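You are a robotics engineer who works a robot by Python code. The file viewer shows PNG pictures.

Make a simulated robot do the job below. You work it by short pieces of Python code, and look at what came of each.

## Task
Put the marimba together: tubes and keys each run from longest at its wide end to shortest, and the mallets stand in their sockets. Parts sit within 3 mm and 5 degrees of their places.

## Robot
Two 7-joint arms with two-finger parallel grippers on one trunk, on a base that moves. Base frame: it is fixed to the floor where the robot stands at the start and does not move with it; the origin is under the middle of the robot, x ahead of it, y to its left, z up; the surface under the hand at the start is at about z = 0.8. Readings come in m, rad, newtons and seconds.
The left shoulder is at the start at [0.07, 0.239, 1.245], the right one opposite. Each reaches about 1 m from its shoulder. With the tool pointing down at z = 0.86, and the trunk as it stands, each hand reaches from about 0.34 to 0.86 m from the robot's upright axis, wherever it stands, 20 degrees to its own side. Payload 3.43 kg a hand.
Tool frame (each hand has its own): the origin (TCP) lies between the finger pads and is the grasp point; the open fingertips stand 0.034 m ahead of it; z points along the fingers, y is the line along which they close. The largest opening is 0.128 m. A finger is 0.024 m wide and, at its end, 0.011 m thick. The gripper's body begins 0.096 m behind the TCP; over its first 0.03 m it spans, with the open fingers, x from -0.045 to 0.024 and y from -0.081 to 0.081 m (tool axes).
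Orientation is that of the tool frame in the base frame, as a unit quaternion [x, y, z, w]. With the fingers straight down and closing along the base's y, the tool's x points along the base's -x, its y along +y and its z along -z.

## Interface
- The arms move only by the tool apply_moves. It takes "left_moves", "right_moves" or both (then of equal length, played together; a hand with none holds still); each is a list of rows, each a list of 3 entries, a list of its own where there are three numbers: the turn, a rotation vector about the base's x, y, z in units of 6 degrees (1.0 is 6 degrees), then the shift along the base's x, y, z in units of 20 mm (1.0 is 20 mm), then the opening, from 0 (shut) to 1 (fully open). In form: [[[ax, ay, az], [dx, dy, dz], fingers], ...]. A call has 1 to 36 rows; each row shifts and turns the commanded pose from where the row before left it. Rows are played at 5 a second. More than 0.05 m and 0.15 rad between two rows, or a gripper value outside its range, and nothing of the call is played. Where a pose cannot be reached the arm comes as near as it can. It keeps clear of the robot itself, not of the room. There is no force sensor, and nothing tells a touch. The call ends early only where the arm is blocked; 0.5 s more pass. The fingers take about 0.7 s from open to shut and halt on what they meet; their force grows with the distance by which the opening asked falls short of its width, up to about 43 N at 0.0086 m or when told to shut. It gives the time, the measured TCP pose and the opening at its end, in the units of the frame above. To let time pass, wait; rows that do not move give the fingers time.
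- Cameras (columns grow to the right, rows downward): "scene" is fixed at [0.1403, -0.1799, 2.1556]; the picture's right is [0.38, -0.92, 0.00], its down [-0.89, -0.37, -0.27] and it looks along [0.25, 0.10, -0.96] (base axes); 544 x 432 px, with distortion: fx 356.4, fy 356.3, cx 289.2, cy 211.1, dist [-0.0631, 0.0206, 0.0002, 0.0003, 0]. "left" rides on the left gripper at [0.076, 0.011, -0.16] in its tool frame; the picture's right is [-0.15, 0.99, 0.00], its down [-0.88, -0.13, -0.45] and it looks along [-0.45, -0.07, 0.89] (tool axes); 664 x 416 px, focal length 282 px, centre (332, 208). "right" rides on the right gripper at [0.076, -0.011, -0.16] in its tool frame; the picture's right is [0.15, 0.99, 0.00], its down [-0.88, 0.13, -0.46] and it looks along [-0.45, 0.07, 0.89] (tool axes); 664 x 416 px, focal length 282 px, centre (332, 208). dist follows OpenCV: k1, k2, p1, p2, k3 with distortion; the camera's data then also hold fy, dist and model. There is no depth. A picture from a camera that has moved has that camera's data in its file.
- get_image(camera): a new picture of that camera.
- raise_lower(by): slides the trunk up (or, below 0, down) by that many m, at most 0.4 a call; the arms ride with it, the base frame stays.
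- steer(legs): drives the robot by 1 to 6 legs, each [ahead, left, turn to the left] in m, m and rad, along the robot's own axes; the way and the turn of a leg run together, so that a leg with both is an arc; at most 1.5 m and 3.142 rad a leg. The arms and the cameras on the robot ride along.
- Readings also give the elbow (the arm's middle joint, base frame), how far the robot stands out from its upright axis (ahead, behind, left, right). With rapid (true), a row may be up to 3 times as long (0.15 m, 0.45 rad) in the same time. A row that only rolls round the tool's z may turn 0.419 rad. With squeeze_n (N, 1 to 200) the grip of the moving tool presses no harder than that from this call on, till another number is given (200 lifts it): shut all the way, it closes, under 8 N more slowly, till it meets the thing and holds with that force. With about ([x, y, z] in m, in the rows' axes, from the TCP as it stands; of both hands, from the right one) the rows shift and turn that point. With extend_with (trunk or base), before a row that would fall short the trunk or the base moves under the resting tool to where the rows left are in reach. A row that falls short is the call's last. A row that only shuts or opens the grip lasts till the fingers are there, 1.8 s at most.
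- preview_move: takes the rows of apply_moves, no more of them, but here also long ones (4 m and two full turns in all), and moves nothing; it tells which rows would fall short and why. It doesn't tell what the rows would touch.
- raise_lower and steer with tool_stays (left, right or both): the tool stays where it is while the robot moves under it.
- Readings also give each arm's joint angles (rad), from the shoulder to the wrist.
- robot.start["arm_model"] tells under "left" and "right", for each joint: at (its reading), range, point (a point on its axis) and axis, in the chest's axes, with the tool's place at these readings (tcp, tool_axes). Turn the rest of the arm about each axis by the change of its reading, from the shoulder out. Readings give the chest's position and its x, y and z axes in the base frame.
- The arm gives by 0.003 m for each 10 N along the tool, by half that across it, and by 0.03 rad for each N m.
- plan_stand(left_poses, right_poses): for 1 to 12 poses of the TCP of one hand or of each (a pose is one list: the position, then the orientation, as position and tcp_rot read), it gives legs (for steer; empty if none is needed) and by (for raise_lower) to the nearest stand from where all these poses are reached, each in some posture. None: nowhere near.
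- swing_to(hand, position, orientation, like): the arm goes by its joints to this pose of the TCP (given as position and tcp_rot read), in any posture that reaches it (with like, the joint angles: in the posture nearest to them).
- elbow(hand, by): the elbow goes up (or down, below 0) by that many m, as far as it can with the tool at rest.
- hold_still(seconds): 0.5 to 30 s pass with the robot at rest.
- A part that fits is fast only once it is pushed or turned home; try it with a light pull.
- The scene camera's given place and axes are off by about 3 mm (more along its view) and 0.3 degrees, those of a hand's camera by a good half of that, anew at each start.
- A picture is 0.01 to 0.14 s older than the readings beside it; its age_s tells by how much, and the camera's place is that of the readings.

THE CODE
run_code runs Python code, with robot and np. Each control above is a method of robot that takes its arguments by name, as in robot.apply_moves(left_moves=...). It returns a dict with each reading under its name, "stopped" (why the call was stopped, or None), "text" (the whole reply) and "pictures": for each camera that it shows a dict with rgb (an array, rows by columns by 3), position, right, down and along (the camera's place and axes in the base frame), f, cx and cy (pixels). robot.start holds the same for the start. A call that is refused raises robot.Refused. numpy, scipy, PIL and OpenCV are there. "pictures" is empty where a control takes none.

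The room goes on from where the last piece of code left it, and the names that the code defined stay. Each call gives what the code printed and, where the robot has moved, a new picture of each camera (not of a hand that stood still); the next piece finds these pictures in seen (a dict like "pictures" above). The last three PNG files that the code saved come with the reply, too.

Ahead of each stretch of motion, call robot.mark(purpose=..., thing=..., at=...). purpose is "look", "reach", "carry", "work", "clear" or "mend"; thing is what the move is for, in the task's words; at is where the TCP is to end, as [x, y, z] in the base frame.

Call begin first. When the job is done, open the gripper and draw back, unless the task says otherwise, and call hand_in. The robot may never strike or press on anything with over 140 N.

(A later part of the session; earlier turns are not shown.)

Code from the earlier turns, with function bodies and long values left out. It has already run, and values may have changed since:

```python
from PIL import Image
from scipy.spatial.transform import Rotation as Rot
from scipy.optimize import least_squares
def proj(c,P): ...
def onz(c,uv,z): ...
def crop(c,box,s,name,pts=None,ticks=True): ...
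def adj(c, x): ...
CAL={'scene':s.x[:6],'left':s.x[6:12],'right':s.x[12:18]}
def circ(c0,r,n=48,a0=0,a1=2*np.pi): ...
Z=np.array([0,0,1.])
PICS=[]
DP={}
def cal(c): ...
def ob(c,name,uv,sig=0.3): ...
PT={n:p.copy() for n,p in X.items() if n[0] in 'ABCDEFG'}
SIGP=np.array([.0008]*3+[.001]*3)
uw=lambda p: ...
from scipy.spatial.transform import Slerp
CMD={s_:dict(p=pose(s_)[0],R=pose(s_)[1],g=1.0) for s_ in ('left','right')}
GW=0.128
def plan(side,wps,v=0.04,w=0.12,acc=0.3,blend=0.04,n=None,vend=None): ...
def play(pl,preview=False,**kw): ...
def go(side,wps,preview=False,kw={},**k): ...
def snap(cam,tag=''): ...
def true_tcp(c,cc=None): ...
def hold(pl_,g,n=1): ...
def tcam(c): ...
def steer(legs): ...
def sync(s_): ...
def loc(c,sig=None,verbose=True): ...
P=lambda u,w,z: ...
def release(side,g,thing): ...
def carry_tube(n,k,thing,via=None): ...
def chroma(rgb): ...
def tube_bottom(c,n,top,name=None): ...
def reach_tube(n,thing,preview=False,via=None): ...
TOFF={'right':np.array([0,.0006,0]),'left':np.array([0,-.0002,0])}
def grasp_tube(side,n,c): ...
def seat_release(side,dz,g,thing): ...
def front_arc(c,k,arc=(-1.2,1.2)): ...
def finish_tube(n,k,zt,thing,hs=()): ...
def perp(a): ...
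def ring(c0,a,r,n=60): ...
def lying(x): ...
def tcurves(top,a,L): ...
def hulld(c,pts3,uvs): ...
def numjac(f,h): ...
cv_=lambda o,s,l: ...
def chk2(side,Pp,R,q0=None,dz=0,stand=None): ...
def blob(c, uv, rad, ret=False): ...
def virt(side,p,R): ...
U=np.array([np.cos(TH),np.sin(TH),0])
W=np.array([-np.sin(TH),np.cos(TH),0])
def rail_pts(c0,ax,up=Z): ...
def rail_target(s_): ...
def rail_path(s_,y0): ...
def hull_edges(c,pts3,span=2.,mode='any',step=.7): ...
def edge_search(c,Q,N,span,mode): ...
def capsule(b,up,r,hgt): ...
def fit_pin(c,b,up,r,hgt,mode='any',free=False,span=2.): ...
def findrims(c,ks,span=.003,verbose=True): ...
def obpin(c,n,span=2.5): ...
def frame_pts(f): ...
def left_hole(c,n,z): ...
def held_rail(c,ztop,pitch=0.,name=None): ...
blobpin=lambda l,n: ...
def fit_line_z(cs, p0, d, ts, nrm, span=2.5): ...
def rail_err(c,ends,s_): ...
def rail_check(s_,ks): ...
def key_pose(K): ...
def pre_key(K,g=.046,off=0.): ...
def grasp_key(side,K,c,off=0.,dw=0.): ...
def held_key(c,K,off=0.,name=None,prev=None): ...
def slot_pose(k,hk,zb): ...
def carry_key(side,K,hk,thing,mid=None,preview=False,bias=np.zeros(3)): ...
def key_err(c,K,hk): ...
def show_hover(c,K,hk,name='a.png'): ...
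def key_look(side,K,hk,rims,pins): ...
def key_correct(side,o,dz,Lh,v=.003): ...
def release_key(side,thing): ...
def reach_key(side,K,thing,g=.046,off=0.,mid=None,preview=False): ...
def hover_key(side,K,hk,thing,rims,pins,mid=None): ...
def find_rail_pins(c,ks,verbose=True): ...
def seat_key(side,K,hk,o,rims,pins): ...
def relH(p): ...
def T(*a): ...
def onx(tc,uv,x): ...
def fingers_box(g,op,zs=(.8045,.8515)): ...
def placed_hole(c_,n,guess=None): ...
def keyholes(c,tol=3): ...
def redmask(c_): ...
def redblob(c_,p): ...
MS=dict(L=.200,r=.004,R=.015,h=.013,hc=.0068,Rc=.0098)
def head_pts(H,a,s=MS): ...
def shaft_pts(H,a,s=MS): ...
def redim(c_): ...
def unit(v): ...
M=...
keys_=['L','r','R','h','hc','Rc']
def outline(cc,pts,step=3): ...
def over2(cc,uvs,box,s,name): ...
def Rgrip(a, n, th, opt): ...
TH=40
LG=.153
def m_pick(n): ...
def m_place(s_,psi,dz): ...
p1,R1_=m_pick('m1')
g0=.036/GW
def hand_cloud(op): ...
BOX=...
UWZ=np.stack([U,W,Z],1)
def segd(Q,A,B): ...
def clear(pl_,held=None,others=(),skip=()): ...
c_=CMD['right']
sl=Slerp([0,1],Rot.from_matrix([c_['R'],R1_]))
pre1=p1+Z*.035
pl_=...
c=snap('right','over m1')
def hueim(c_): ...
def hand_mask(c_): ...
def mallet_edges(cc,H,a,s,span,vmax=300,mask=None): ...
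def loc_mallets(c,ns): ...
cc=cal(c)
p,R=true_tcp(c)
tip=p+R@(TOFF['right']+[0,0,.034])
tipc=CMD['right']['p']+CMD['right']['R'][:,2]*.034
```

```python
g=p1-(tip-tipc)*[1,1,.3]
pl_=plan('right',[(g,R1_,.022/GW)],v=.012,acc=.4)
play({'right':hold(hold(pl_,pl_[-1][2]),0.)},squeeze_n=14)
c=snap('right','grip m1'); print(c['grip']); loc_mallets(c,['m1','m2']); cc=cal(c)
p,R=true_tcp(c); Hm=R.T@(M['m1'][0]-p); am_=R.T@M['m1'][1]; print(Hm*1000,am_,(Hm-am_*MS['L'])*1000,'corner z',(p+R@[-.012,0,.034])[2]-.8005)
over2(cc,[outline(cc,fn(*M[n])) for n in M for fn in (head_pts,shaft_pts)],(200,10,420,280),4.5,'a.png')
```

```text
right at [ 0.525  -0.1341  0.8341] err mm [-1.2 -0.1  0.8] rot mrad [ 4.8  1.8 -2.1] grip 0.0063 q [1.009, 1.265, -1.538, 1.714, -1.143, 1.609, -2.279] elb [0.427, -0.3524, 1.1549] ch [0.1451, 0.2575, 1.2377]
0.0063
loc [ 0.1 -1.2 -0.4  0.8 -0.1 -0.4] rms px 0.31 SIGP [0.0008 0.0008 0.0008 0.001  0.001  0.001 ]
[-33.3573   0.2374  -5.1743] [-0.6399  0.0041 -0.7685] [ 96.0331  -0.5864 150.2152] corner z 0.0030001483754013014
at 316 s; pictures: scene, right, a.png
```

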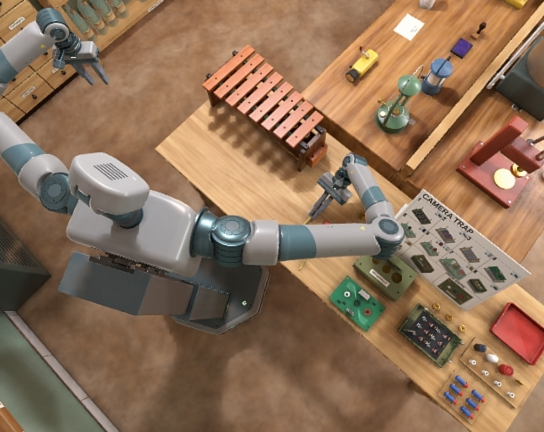

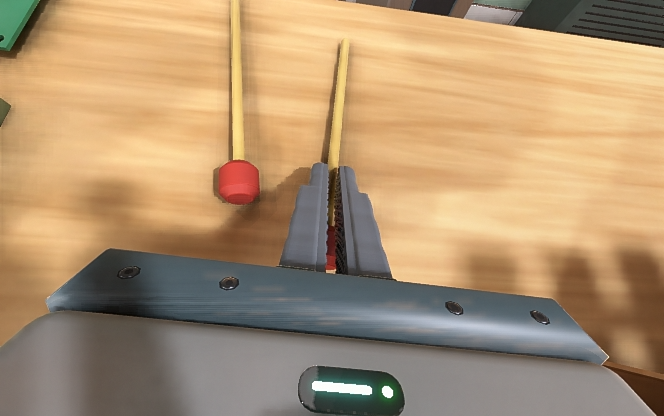

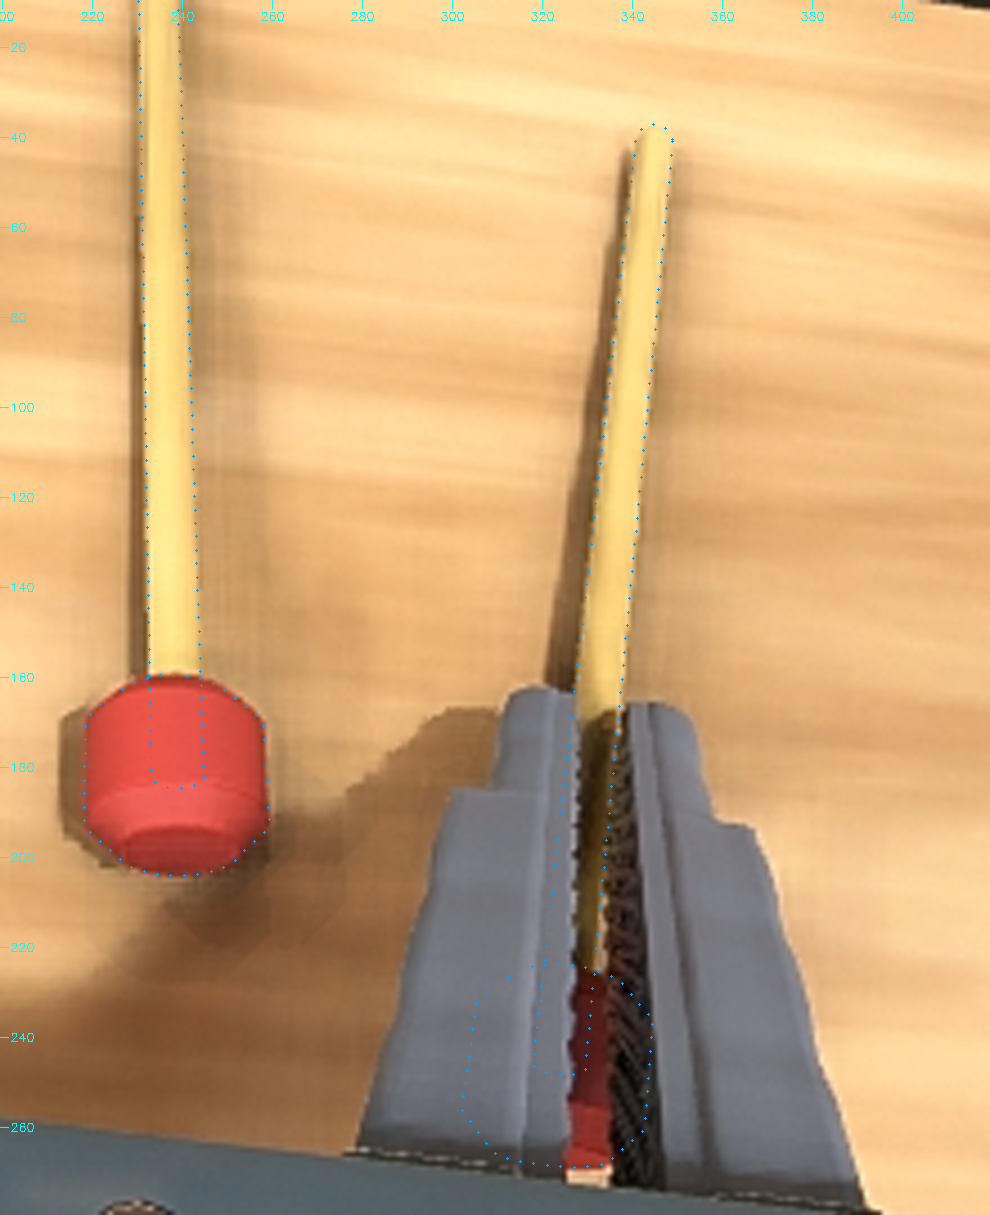

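```python
iO,iG=[c_['i'] for c_ in PICS if c_['tag'] in('over m1','grip m1')]
views={'m1':[2,12,41,53,54,118,99,iO],'m2':[2,12,41,47,27,53,54,118,99,iO,iG]}
free=[41,47,27,53,54,118,99,iO,iG]; DP0={i:DP.get(i,np.zeros(6)).copy() for i in free}
for i in (iO,iG,54): DP0[i]=np.zeros(6)
def refit(constr):
    Mw={n:[x.copy() for x in M[n]] for n in M}; S_=dict(MS); D={i:DP.get(i,np.zeros(6)).copy() for i in set(sum(views.values(),[]))}
    cam=lambda i,d: adj(PICS[i],CAL[PICS[i]['cam']]+d)
    for span in (2.5,1.5,1.5):
        ED={(n,i):mallet_edges(cam(i,D[i]),*Mw[n],S_,span,mask=hand_mask(PICS[i])) for n in M for i in views[n]}
        def unpack(x):
            s={k:S_[k]+x[10+j] for j,k in enumerate(keys_)}; mm={}
            for j,n in enumerate(M):
                e1,e2=perp(Mw[n][1]); mm[n]=[Mw[n][0]+x[5*j:5*j+3],unit(Mw[n][1]+(e1*x[5*j+3]+e2*x[5*j+4])/.2)]
            d=dict(D)
            for j,i in enumerate(free): d[i]=D[i]+x[16+6*j:22+6*j]
            return mm,s,d
        def f(x):
            mm,s,d=unpack(x); cs_={i:cam(i,d[i]) for i in d}; hp={n:(head_pts(*mm[n],s),shaft_pts(*mm[n],s)) for n in mm}
            r=[np.r_[hulld(cs_[i],hp[n][0],e[0]) if len(e[0]) else [],hulld(cs_[i],hp[n][1],e[1]) if len(e[1]) else []] for (n,i),e in ED.items()]
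            r+=[(d[i]-DP0[i])/SIGP*(1.5 if i in(iO,iG,54) else 3) for i in free]+[x[:16]/.01]
            if constr: r+=[np.array([(mm[n][1][2]-.048)/.0002 for n in mm])]
            return np.concatenate(r)
        N_=16+6*len(free); x=np.zeros(N_)
        for it in range(2):
            r=f(x); Jm=np.stack([(f(x+d)-r)/1e-4 for d in np.eye(N_)*1e-4],1); w_=np.ones(len(r)); ne=sum(len(e[0])+len(e[1]) for e in ED.values()); w_[:ne]=(1+(r[:ne]/.4)**2)**-.5
            x=x-np.linalg.lstsq(Jm*w_[:,None],r*w_,rcond=None)[0]
        Mw,S_,D=unpack(x)
    print({k:round(v*1000,2) for k,v in S_.items()},np.sqrt(np.mean(f(x)[:ne]**2)).round(3))
    for n in Mw: print(n,'H',np.round(Mw[n][0],4),'a',np.round(Mw[n][1],4),'tail',np.round(Mw[n][0]-Mw[n][1]*S_['L'],4))
    print({i:np.round((D[i]-DP0[i])*1000,1).tolist() for i in free})
    return Mw,S_,D
fitA=refit(False); fitB=refit(True)
```

```text
Traceback (most recent call last):
  File "code140", line 32, in <module>
    fitA=refit(False); fitB=refit(True)
  File "code140", line 9, in refit
    ED={(n,i):mallet_edges(cam(i,D[i]),*Mw[n],S_,span,mask=hand_mask(PICS[i])) for n in M for i in views[n]}
                                                           ~~~~~~~~~^^^^^^^^^
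  File "code138", line 5, in hand_mask
    tc=tcam(c_); op=c_['grip']; polys=[]
                    ~~^^^^^^^^
KeyError: 'grip'
at 316 s; pictures: none, as the robot has not moved
```

```python
for i in set(sum(views.values(),[])):
    if 'grip' not in PICS[i]: print(i); PICS[i]['grip']=.128
views={n:[i for i in v if 'tcp' in PICS[i]] for n,v in views.items()}; print(views)
import time; t0=time.time(); fitA=refit(False); print(time.time()-t0); fitB=refit(True)
```

```text
2
{'m1': [2, 12, 41, 53, 54, 118, 99, 135], 'm2': [2, 12, 41, 47, 27, 53, 54, 118, 99, 135, 136]}
{'L': np.float64(201.88), 'r': np.float64(3.84), 'R': np.float64(13.35), 'h': np.float64(12.87), 'hc': np.float64(7.89), 'Rc': np.float64(8.86)} 0.377
m1 H [ 0.5499 -0.1445  0.8137] a [ 0.9251 -0.3771  0.0444] tail [ 0.3631 -0.0684  0.8047]
m2 H [ 0.4905 -0.1888  0.8135] a [ 0.9874 -0.1524  0.0426] tail [ 0.2911 -0.158   0.8049]
{41: [0.0, -0.0, -0.1, 0.0, -0.1, -0.0], 47: [-0.1, -0.1, -0.2, 0.1, -0.1, -0.0], 27: [0.1, -0.0, 0.1, -0.0, 0.0, 0.0], 53: [-0.1, -0.2, -0.1, 0.1, -0.3, 0.1], 54: [-0.8, 0.4, -0.1, -0.5, 0.4, -0.4], 118: [-0.4, 0.1, 0.3, -0.2, -0.2, -0.1], 99: [-0.1, 0.2, 0.1, -0.1, 0.0, 0.0], 135: [-0.8, -0.7, -0.5, 0.3, -0.2, 0.4], 136: [0.1, -0.8, -0.1, 0.4, -0.1, -0.3]}
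22.323575019836426
{'L': np.float64(202.34), 'r': np.float64(3.84), 'R': np.float64(13.33), 'h': np.float64(12.85), 'hc': np.float64(7.85), 'Rc': np.float64(8.84)} 0.383
m1 H [ 0.5499 -0.1444  0.814 ] a [ 0.9252 -0.3764  0.0479] tail [ 0.3627 -0.0682  0.8043]
m2 H [ 0.4906 -0.1887  0.8139] a [ 0.9873 -0.1513  0.0479] tail [ 0.2908 -0.1581  0.8042]
{41: [0.0, -0.0, -0.1, 0.1, -0.1, 0.0], 47: [-0.0, -0.1, -0.1, 0.1, -0.0, -0.1], 27: [0.2, 0.0, 0.0, -0.0, 0.1, 0.0], 53: [-0.2, -0.1, -0.1, 0.1, -0.4, 0.2], 54: [-0.9, 0.5, -0.0, -0.2, 0.2, -0.0], 118: [-0.2, 0.2, 0.3, -0.2, -0.1, -0.2], 99: [-0.1, -0.0, 0.2, -0.2, 0.1, 0.3], 135: [-0.8, -0.7, -0.5, 0.3, -0.2, 0.2], 136: [0.1, -0.8, -0.0, 0.4, -0.2, -0.4]}
at 316 s; pictures: none, as the robot has not moved
```

```python
M.update(fitB[0]); MS.update(fitB[1]); DP[iO]=fitB[2][iO]; DP[iG]=fitB[2][iG]
c=PICS[iG]; p,R=true_tcp(c); hm=[R.T@(M['m1'][0]-p),R.T@M['m1'][1]]; print(hm[0]*1000,hm[1],(hm[0]-hm[1]*MS['L'])*1000)
def m_hover(s_,psi,hm,dz):
    nn=-W*np.cos(np.radians(psi))-U*np.sin(np.radians(psi)); R=Rgrip(Z,nn,TH,'C')
    aw=R@hm[1]; R=Rot.from_rotvec(np.cross(aw,Z)).as_matrix()@R
    return PT[s_]+Z*dz-R@(hm[0]-hm[1]*MS['L']),R
def m_carry(s_,psi,hm,dz=.007):
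    hov,Rh=m_hover(s_,psi,hm,dz); c_=CMD['right']; sl=Slerp([0,1],Rot.from_matrix([c_['R'],Rh])); p0=c_['p']; top=hov+Z*.03
    mid=p0*.5+top*.5; mid[2]=p0[2]*.2+top[2]*.8
    return plan('right',[(p0+Z*.06,None,None),(mid,sl(.55).as_matrix(),None),(top,Rh,None),(hov,None,None)],v=.03,w=.11,blend=.035),hov
pl_,hov=m_carry('sf',48,hm); clear(pl_,held=hm,others=[M['m2']])
print(np.round([uw(p+R@(hm[0]-hm[1]*MS['L'])) for p,R,_ in pl_],3).tolist())
play({'right':pl_},preview=True)
```

```text
[-33.0283   0.2879  -5.5828] [-0.6357  0.0047 -0.772 ] [ 95.605   -0.6711 150.6221]
22 rows {('hand', 'table'): (0.0024, 0), ('hand', 'other0'): (0.0335, 0), ('mallet', 'table'): (0.0032, 0), ('mallet', 'block'): (0.007, 21), ('mallet', 'plate'): (0.0176, 21), ('mallet', 'rails'): (0.0126, 21), ('mallet', 'frame'): (0.0256, 21)}
[[0.365, 0.059, 0.807], [0.365, 0.059, 0.819], [0.365, 0.059, 0.841], [0.37, 0.061, 0.862], [0.382, 0.062, 0.867], [0.398, 0.064, 0.872], [0.416, 0.068, 0.877], [0.435, 0.072, 0.882], [0.455, 0.078, 0.888], [0.477, 0.084, 0.896], [0.5, 0.091, 0.904], [0.525, 0.099, 0.912], [0.551, 0.109, 0.916], [0.579, 0.121, 0.917], [0.607, 0.133, 0.919], [0.636, 0.146, 0.923], [0.665, 0.16, 0.928], [0.694, 0.175, 0.936], [0.722, 0.19, 0.944], [0.731, 0.194, 0.935], [0.731, 0.194, 0.922], [0.731, 0.194, 0.918]]
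22 every row is in reach
at 316 s; pictures: scene
```

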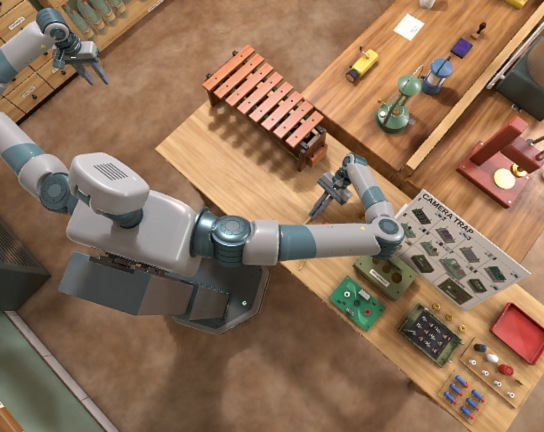

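```python
robot.mark(purpose='carry',thing='first mallet',at=(hov-Z*.065).tolist()); play({'right':pl_})
c=snap('right','hover sf'); cc=cal(c); tc=tcam(c)
def show_m(c,hm,box=(260,0,440,120),name='a.png',s=8):
    cc=cal(c); tc=tcam(c)
    over2(cc,[outline(tc,shaft_pts(*hm),2)]+[proj(cc,circ(PT[n],.0046,16)) for n in('sn','sf')]+[proj(cc,circ(PT[n],.0035,12)) for n in('pen','pef')],box,s,name)
show_m(c,hm); print(proj(cc,np.array([PT[n] for n in ('sn','sf','pen','pef','pn2','pf3')])))
```

```text
right at [ 0.7333 -0.073   1.0942] err mm [ 0.2  0.7 -0.3] rot mrad [-2.6 -0.5  1.1] grip 0.0063 q [1.332, 1.471, -1.196, 2.29, -1.885, 1.107, -2.513] elb [0.3676, -0.3818, 1.2357] ch [0.1462, 0.2568, 1.2407]
[[402.3496  -7.3356]
 [345.6562  35.3786]
 [437.0103  69.0623]
 [347.5077 116.4216]
 [504.1413 173.5467]
 [429.4173 211.1813]]
at 321 s; pictures: scene, right, a.png
```

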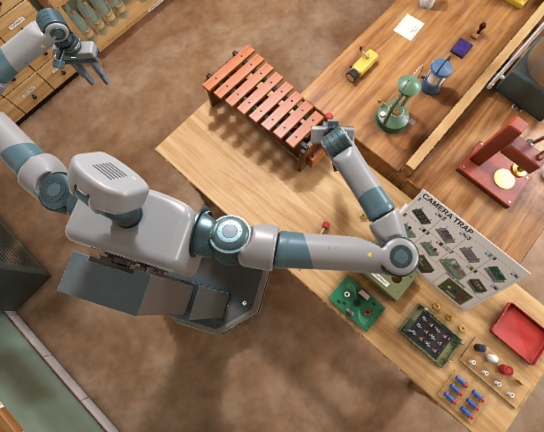

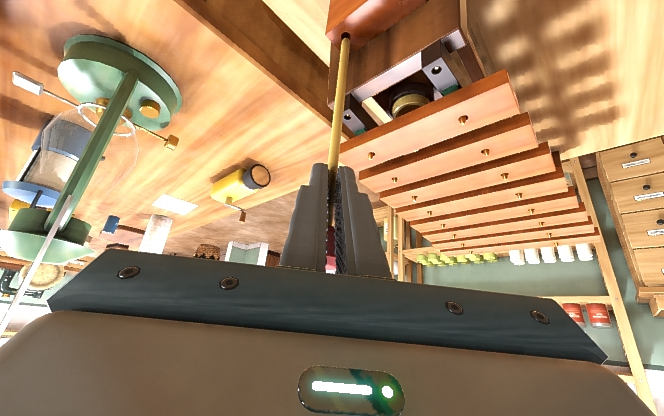

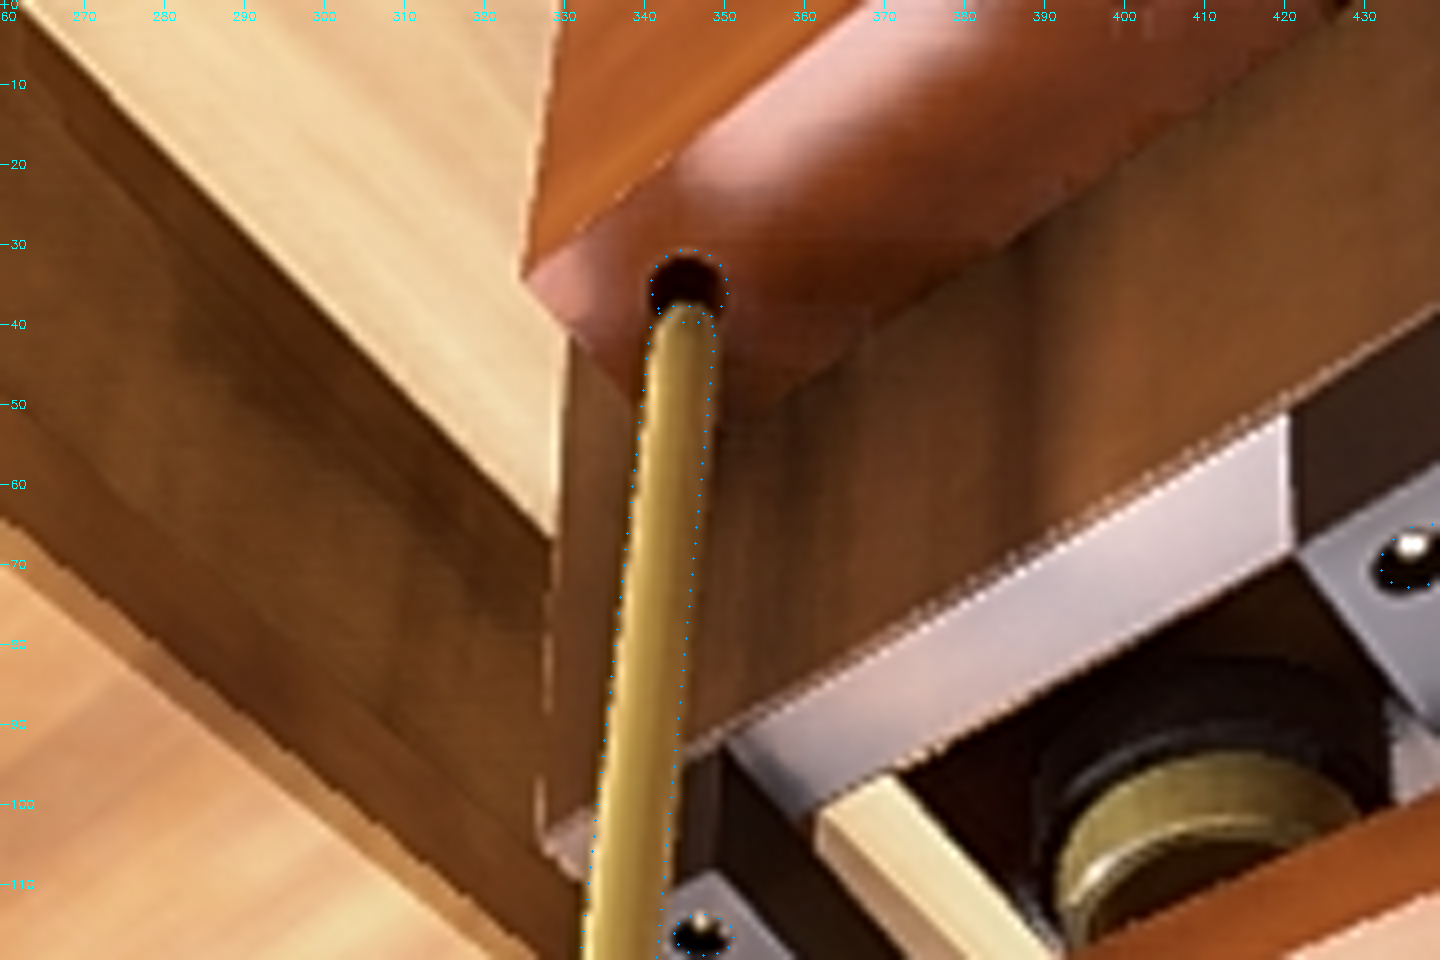

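```python
def rim_obs(c,n,r,hm=None,mode='up',span=2.):
    cc=cal(c); tc=tcam(c); ctr=PT[n].copy()
    for sp in (span,1.2):
        E,w_,N=hull_edges(cc,circ(ctr,r,48),sp,mode,.5); ok=(w_>.3)&(E[:,1]>1)
        if hm is not None: ok&=hulld(tc,shaft_pts(*hm),E)<-1.2
        E=E[ok]
        if len(E)<10: return None
        Q=np.array([onz(cc,e,ctr[2]) for e in E])[:,:2]
        s=least_squares(lambda x:(np.linalg.norm(Q-x,axis=1)-r)*1000,ctr[:2],x_scale=1e-3,loss='soft_l1',f_scale=.3); ctr[:2]=s.x
    ob(c,n,proj(cc,ctr),.2 if n[0]=='s' else .6); return np.round(uw(ctr-PT[n])[:2]*1000,2),len(E),np.round(s.fun.mean(),2),np.round(s.fun.std(),2)
def held_fit(c,hm):
    # lateral shift of the tail and its shift across the view, from the outline
    tc=dict(tcam(c),rgb=c['rgb']); G=hm[0]-hm[1]*(MS['L']-LG); nrm=np.cross([0,1,0],hm[1]); x=np.zeros(3)
    def mk(x):
        a=unit(hm[1]-(nrm*x[1]+np.array([0,1,0])*x[0])/LG); return [G+np.array([0,1,0])*x[2]+a*(MS['L']-LG),a]
    for sp in (2.5,1.5):
        E,w_,N=hull_edges(hueim(tc),shaft_pts(*mk(x)),sp,'down',.5); E=E[(w_>.3)&(E[:,1]<158)]
        f=lambda x:np.r_[hulld(tc,shaft_pts(*mk(x)),E),x/.003]
        J=lambda x:np.stack([(f(x+d)-f(x-d))/2e-4 for d in np.eye(3)*1e-4],1)
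        x=least_squares(f,x,jac=J,x_scale=1e-3,loss='soft_l1',f_scale=.4,max_nfev=8).x
    print('held shift mm (tail y, tail pitch, grip y)',np.round(x*1000,2)); return mk(x)
def m_err(c,s_,hm):
    p,R=true_tcp(c); tl=p+R@(hm[0]-hm[1]*MS['L']); a=R@hm[1]; e=tl-PT[s_]
    print('tail-socket (u,w,z)',np.round(uw(e)*1000,2),'lean mrad (u,w)',np.round(uw(a)[:2]*1000,1)); return e,a
print(rim_obs(c,'sf',.0046,hm),rim_obs(c,'pen',.0035),rim_obs(c,'pef',.0035)); loc(c)
h2=held_fit(c,hm); h0=held_fit(PICS[iG],hm); e,a_=m_err(c,'sf',hm); m_err(c,'sf',h2); show_m(c,hm,(315,15,375,65),s=22)
```

```text
(array([0.85, 0.52]), 39, np.float64(0.05), np.float64(0.16)) (array([0.83, 0.22]), 50, np.float64(0.11), np.float64(0.17)) (array([0.91, 0.32]), 40, np.float64(-0.34), np.float64(0.39))
loc [ 0.3 -0.4 -0.5  0.3  0.1  0. ] n 3 rms 0.15 {}
held shift mm (tail y, tail pitch, grip y) [ 0.25 -1.03  0.01]
held shift mm (tail y, tail pitch, grip y) [ 0.13  0.9  -0.  ]
tail-socket (u,w,z) [-0.35 -0.32  6.71] lean mrad (u,w) [-1.5  1. ]
tail-socket (u,w,z) [-1.28 -0.82  6.72] lean mrad (u,w) [4.6 4.4]
at 321 s; pictures: a.png
```

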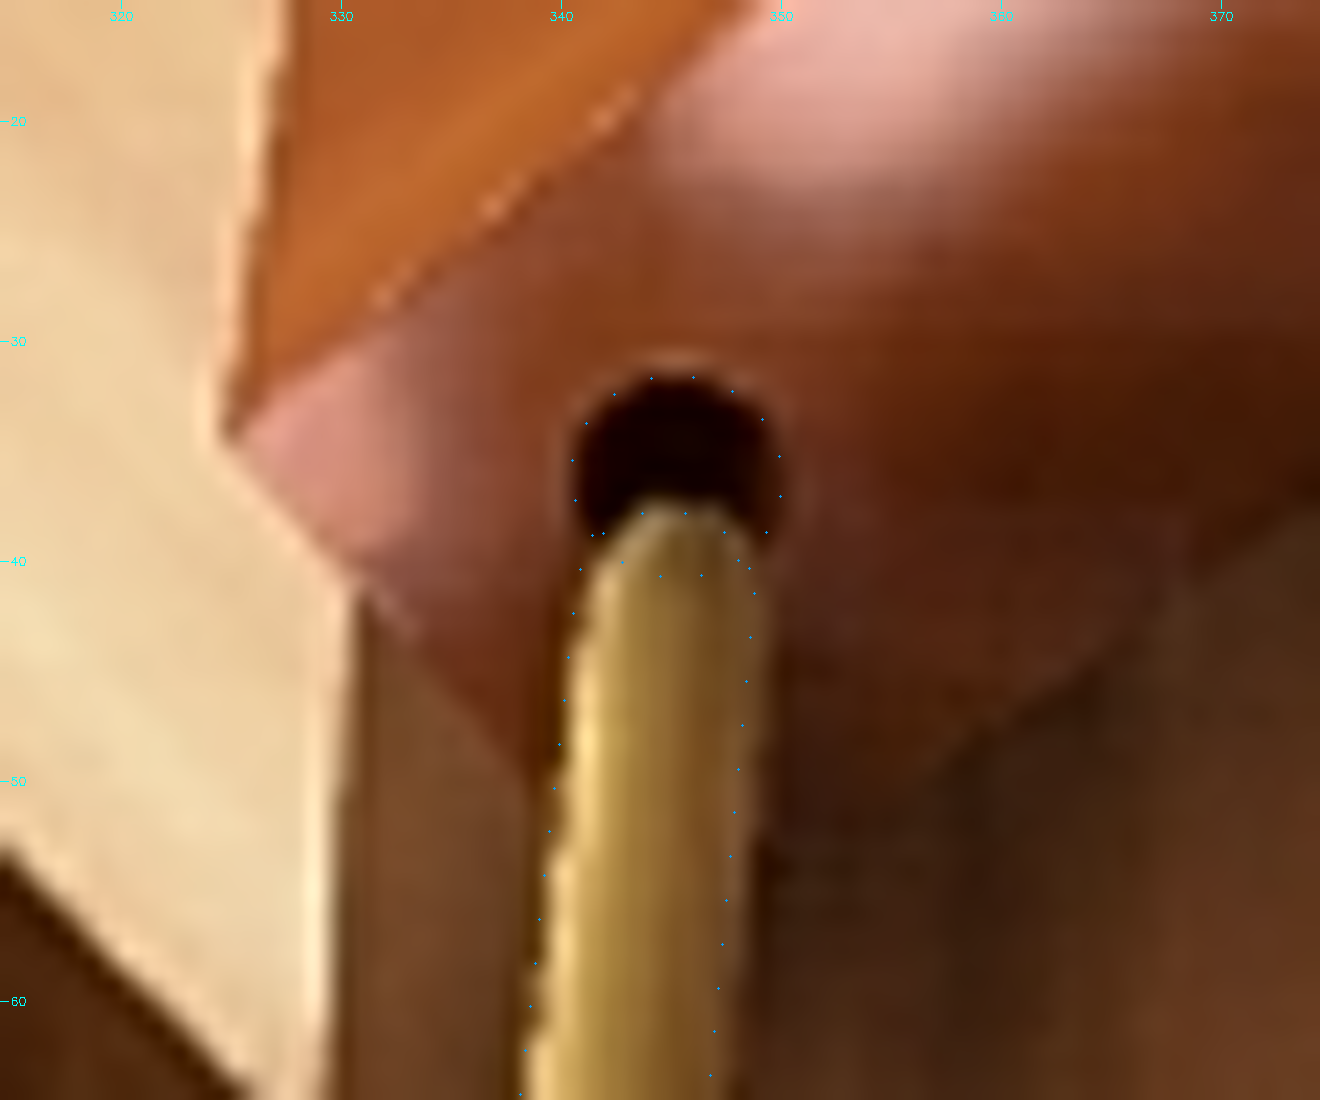

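```python
p0=CMD['right']['p']+U*.0006+W*.00045
go('right',[(p0-Z*.003,None,None),(p0-Z*.019,None,None)],v=.004,acc=.6,blend=.001)
c=snap('right','in sf'); print(rim_obs(c,'sf',.0046,hm),rim_obs(c,'pen',.0035),rim_obs(c,'pef',.0035)); loc(c); m_err(c,'sf',hm)
show_m(c,hm,(315,25,375,75),s=18)
def slip_view(c,c0,name='b.png'):
    a=crop(c0,(305,150,365,285),7,name); b=crop(c,(305,150,365,285),7,name); Image.fromarray(np.hstack([a,b])).save(name)
slip_view(c,PICS[c['i']-1])
```

```text
right at [ 0.7332 -0.0734  1.0754] err mm [-0.6  0.1 -0.1] rot mrad [-1.3 -0.9  3.9] grip 0.0063 q [1.293, 1.473, -1.216, 2.29, -1.93, 1.063, -2.503] elb [0.3665, -0.3837, 1.2353] ch [0.1461, 0.2567, 1.2407]
None (array([1.43, 0.27]), 46, np.float64(0.03), np.float64(0.14)) (array([1.54, 0.22]), 40, np.float64(-0.36), np.float64(0.25))
loc [ 0.9 -0.5 -0.4  0.2  0.3  0. ] n 2 rms 0.16 {}
tail-socket (u,w,z) [  0.8   -0.17 -12.04] lean mrad (u,w) [-2.2  0.6]
at 323 s; pictures: scene, right, a.png, b.png
```

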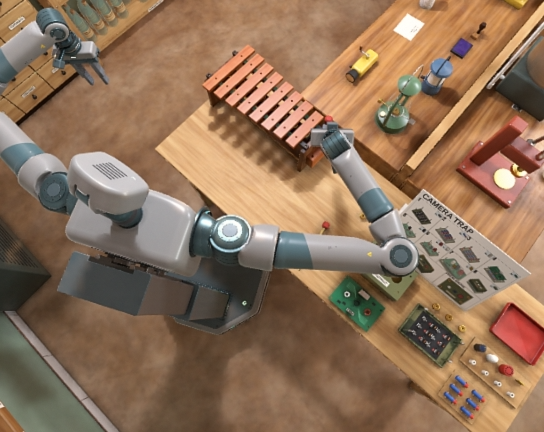

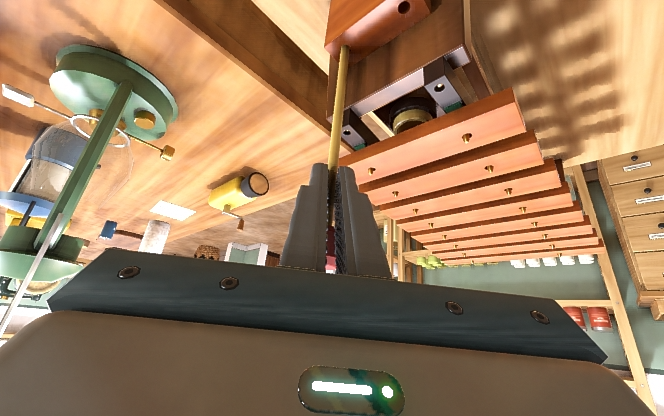

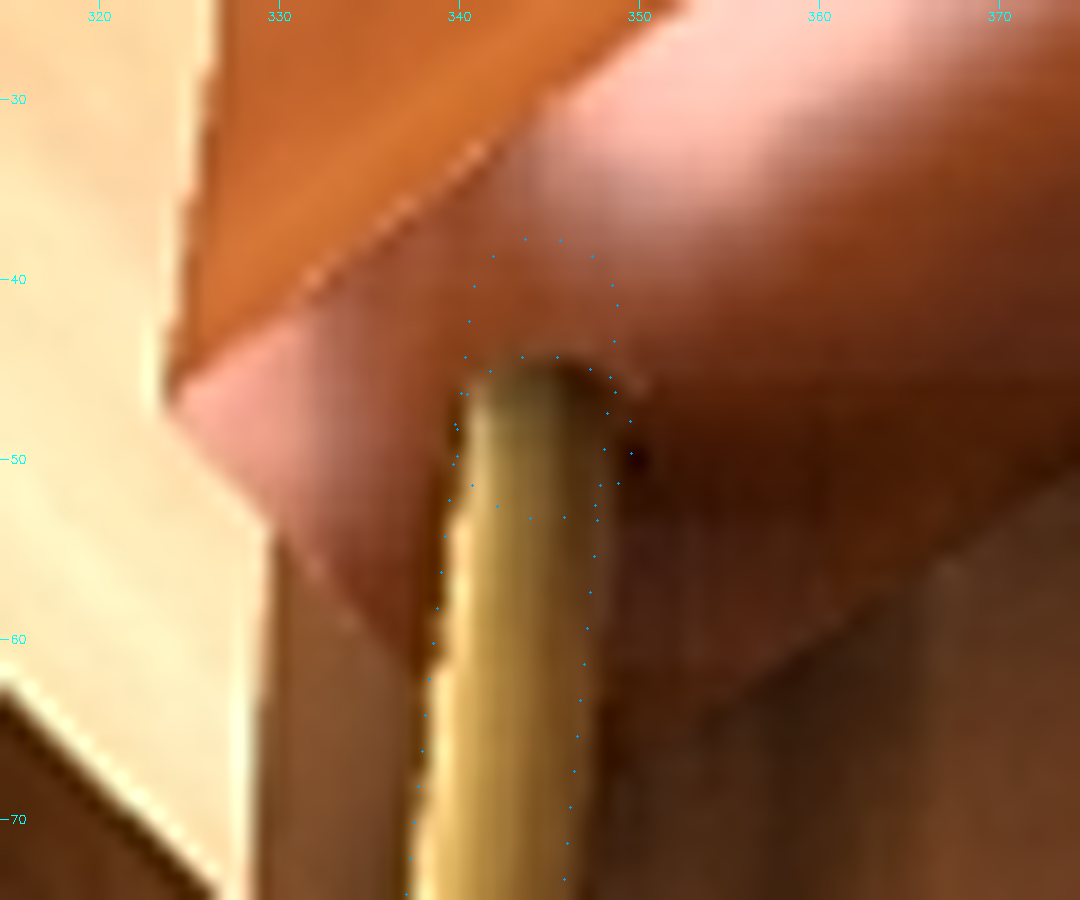

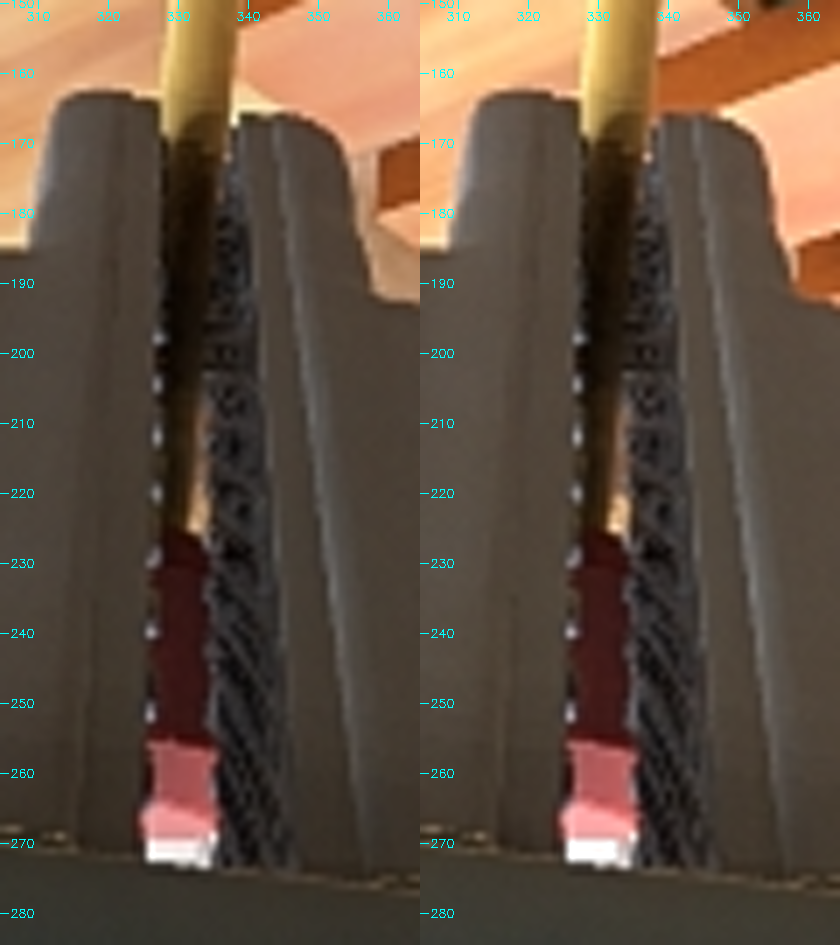

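```python
for i,nm in ((6,'a.png'),(9,'b.png')):
    cc=cal(PICS[i]); pts=[np.linspace(P(u_,w_,.9105),P(u_,w_,.8305),9) for u_,w_ in ((.6557,.1806),(.6557,.2111),(.7457,.1806))]
    uv=proj(cc,np.vstack(pts)); lo=np.maximum(uv.min(0)-15,0).astype(int); hi=(uv.max(0)+15).astype(int)
    over2(cc,[uv],(lo[0],lo[1],hi[0],hi[1]),7,nm)
```

```text
at 323 s; pictures: a.png, b.png
```

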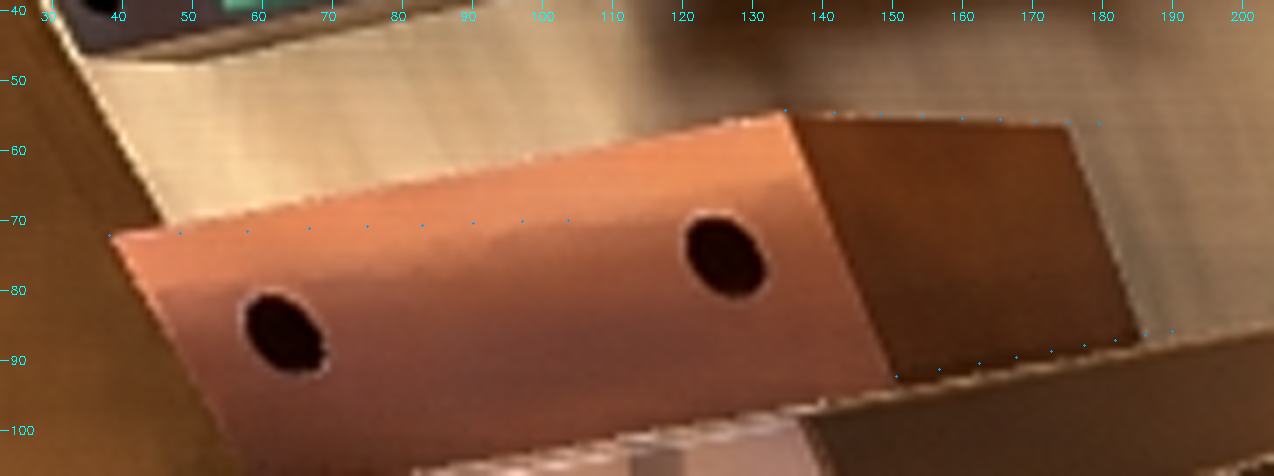

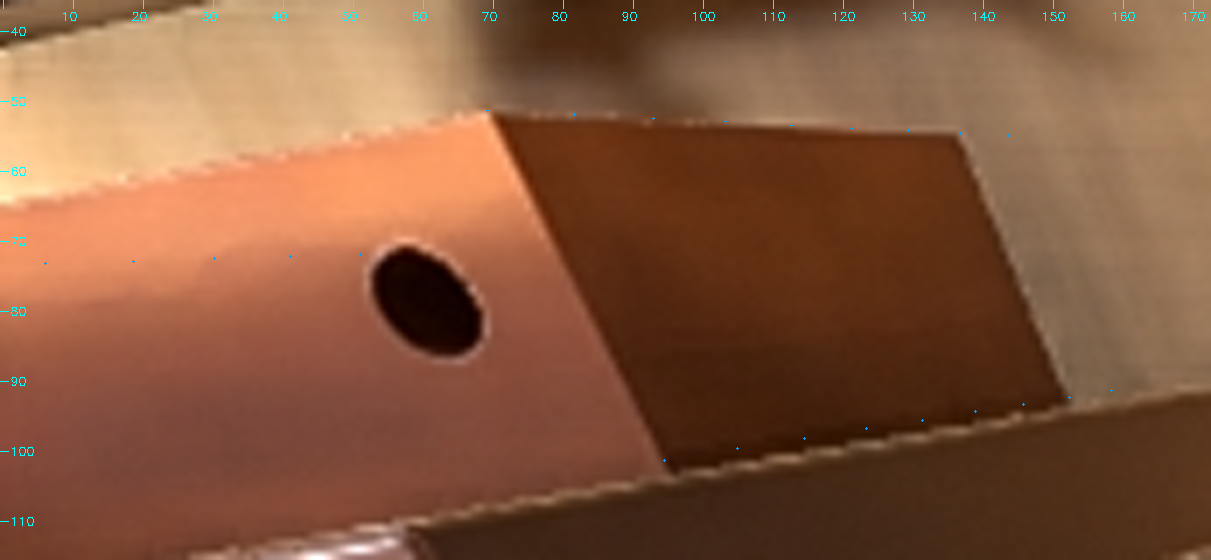

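```python
cIn=c
p0=CMD['right']['p']-U*.0003
go('right',[(p0-Z*.050,None,None)],v=.008,acc=.4,kw=dict(squeeze_n=9))
c=snap('right','down sf'); print(rim_obs(c,'sn',.0046,hm),rim_obs(c,'pen',.0035),rim_obs(c,'pef',.0035)); loc(c); m_err(c,'sf',hm)
show_m(c,hm,(300,30,460,190),s=7); slip_view(c,cIn)
```

```text
right at [ 0.7318 -0.0739  1.0276] err mm [-1.8 -0.5  2.1] rot mrad [-2.4 -5.   3. ] grip 0.0063 q [1.194, 1.475, -1.271, 2.286, -2.061, 0.96, -2.459] elb [0.3653, -0.382, 1.2226] ch [0.1433, 0.2576, 1.2418]
(array([ 1.21, -0.77]), 78, np.float64(0.1), np.float64(0.14)) (array([ 1.41, -1.07]), 58, np.float64(-0.27), np.float64(0.33)) (array([-1.32, -1.46]), 31, np.float64(0.09), np.float64(0.62))
loc [ 1.1  0.5 -1.1 -0.1  0.3  0.2] n 3 rms 0.71 {'pef': [-1.5, 0.7]}
tail-socket (u,w,z) [  1.22  -1.29 -58.93] lean mrad (u,w) [-5.  -0.7]
at 325 s; pictures: scene, right, a.png, b.png
```

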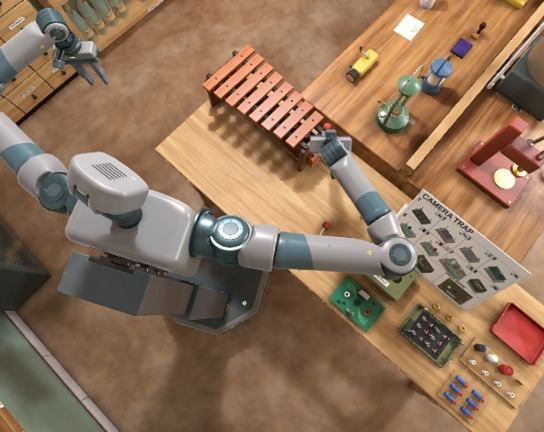

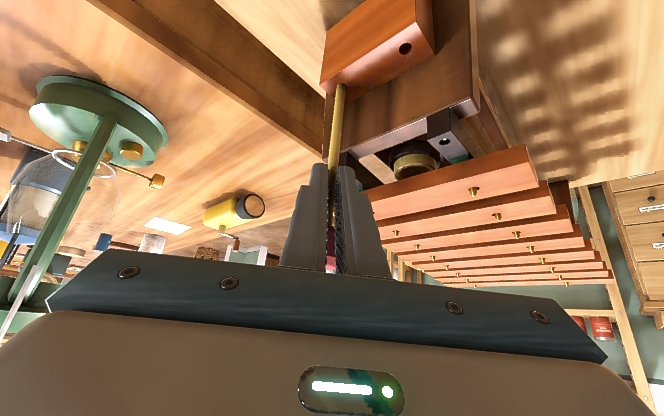

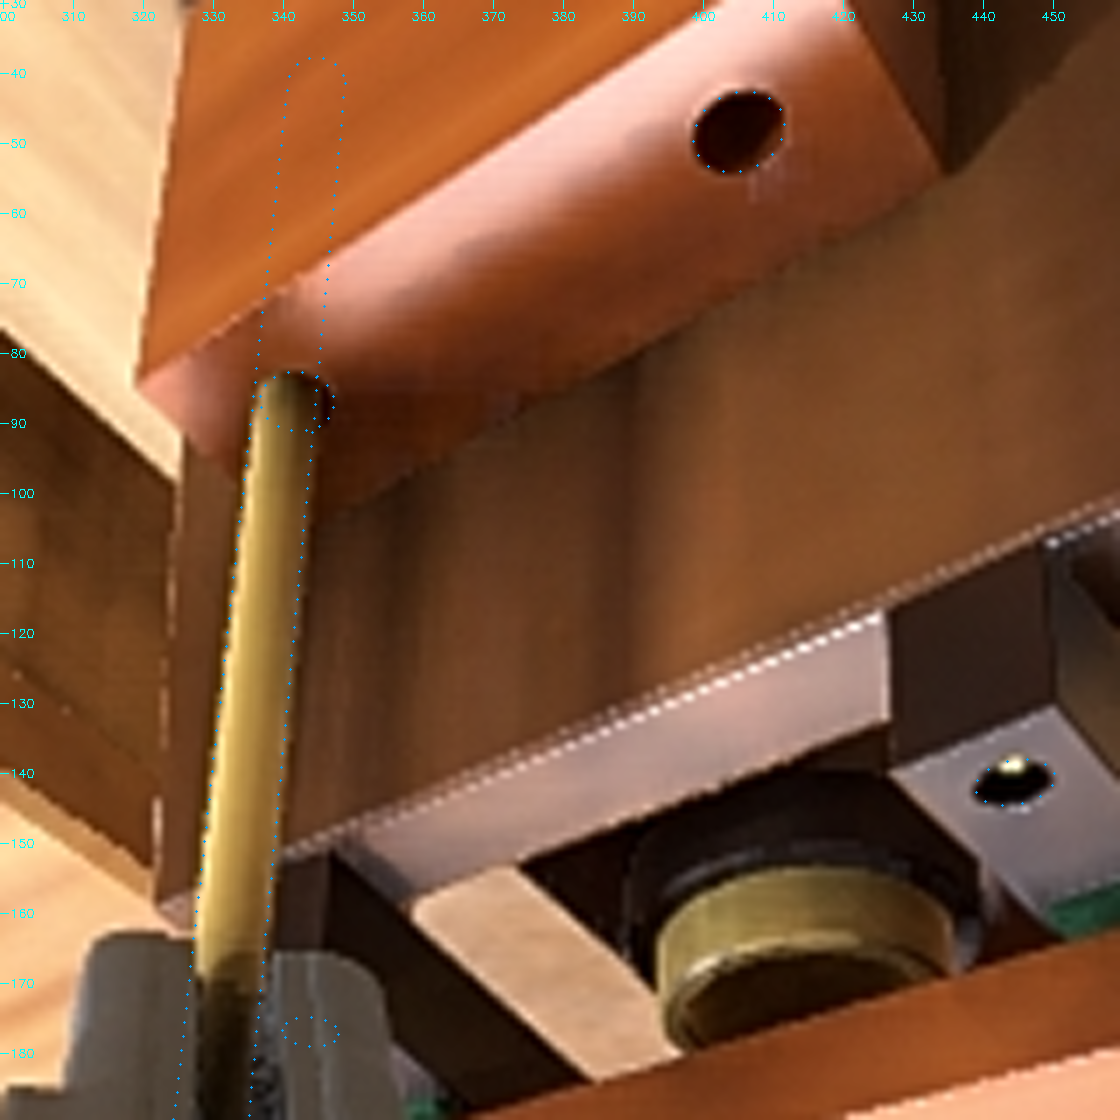

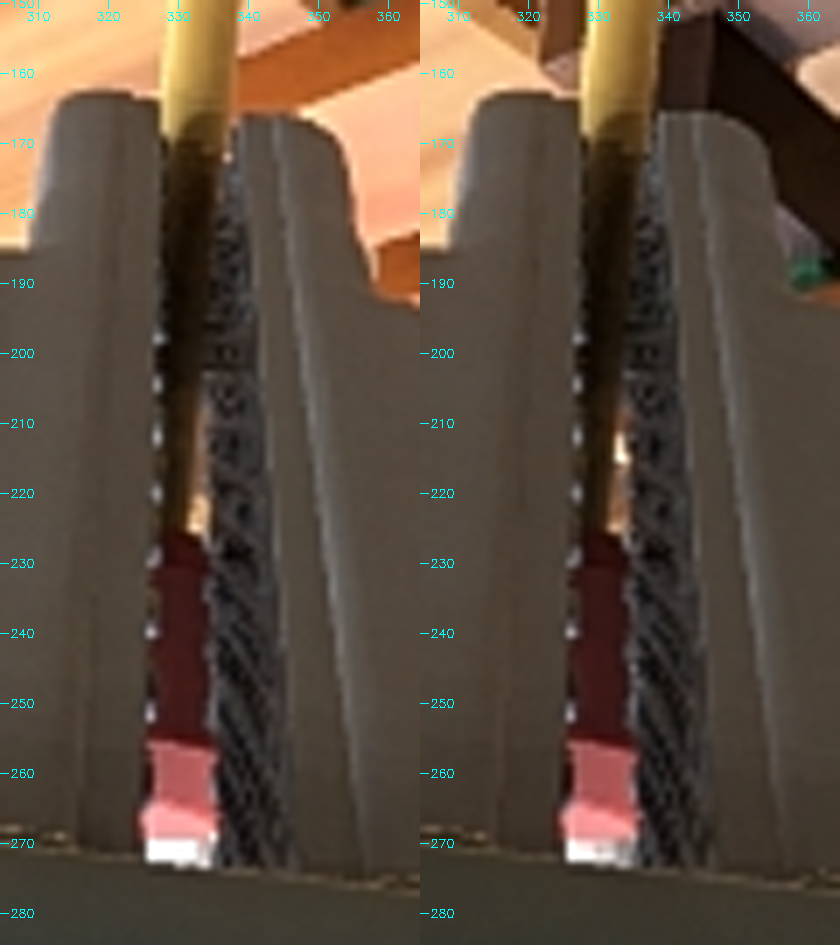

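```python
c_=CMD['right']; nn=-W*np.cos(np.radians(48))-U*np.sin(np.radians(48))
robot.mark(purpose='clear',thing='first mallet',at=(c_['p']+nn*.05).tolist())
play({'right':[(c_['p']+Z*.002,c_['R'],.032/GW)]})
cDown=c; c=snap('right','released m1'); print(rim_obs(c,'sn',.0046),rim_obs(c,'pen',.0035)); loc(c); cc=cal(c)
H1=PT['sf']+Z*(MS['L']-.059)
over2(cc,[outline(cc,fn(H1,Z)) for fn in (head_pts,shaft_pts)],(280,60,400,285),5,'a.png')
```

```text
right at [ 0.7322 -0.0731  1.0274] err mm [-1.4  0.3 -0.1] rot mrad [-4.   3.1  3.2] grip 0.032 q [1.197, 1.47, -1.267, 2.283, -2.053, 0.972, -2.463] elb [0.3704, -0.3819, 1.2228] ch [0.1452, 0.2572, 1.2412]
(array([-0.61,  0.31]), 78, np.float64(0.09), np.float64(0.16)) (array([-0.2, -0.3]), 58, np.float64(-0.3), np.float64(0.31))
loc [-0.6  0.2 -0.1 -0.1 -0.2 -0.3] n 2 rms 0.39 {'pen': [0.8, 0.1]}
at 326 s; pictures: scene, right, a.png
```

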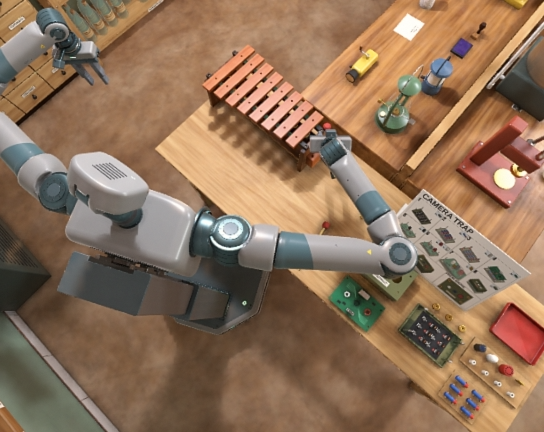

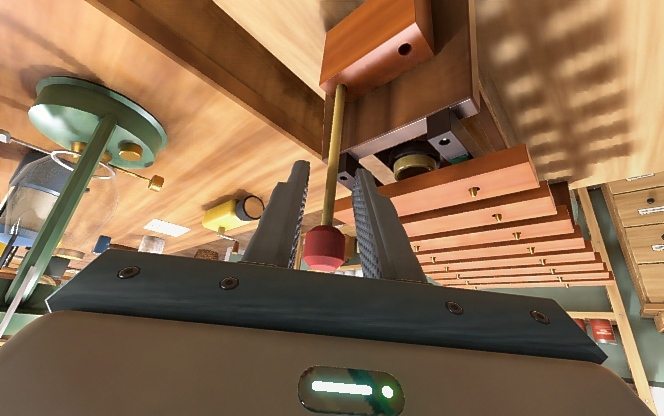

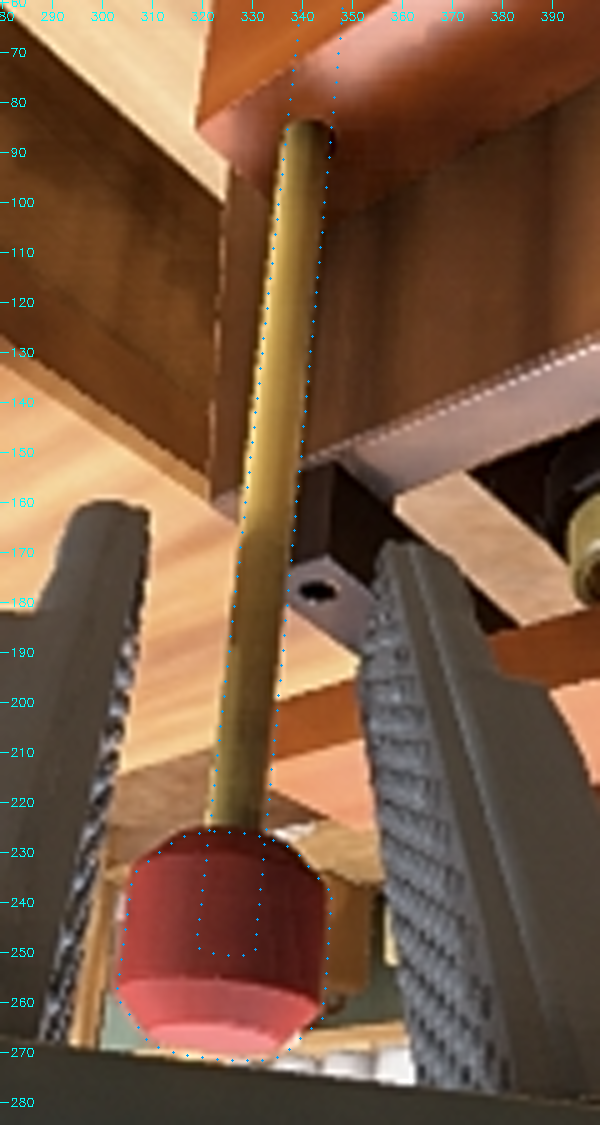

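```python
p2,R2_=m_pick('m2'); pre2=p2+Z*.035; c_=CMD['right']; sl=Slerp([0,1],Rot.from_matrix([c_['R'],R2_])); back=c_['p']+nn*.055
mid=back*.5+(pre2+Z*.045)*.5+Z*.015
pl_=plan('right',[(back,None,None),(mid,sl(.5).as_matrix(),g0),(pre2+Z*.045,R2_,g0),(pre2,None,None)],v=.034,w=.12,blend=.03)
clear(pl_,others=[(H1,Z),M['m2']]); play({'right':pl_},preview=True)
print([round(float((segd(p+hand_cloud(g_*GW)@R.T,H1+Z*.013,H1-Z*.2)).min()),3) for p,R,g_ in pl_])
```

```text
20 rows {('hand', 'table'): (0.0362, 19), ('hand', 'plate'): (0.0321, 0), ('hand', 'rails'): (0.0113, 0), ('hand', 'keys'): (0.026, 0), ('hand', 'frame'): (0.0361, 0), ('hand', 'other0'): (0.0115, 0), ('hand', 'other1'): (0.0267, 19)}
20 every row is in reach
[0.016, 0.019, 0.037, 0.059, 0.078, 0.097, 0.117, 0.132, 0.134, 0.136, 0.138, 0.134, 0.129, 0.13, 0.131, 0.122, 0.117, 0.119, 0.119, 0.119]
at 326 s; pictures: scene
```

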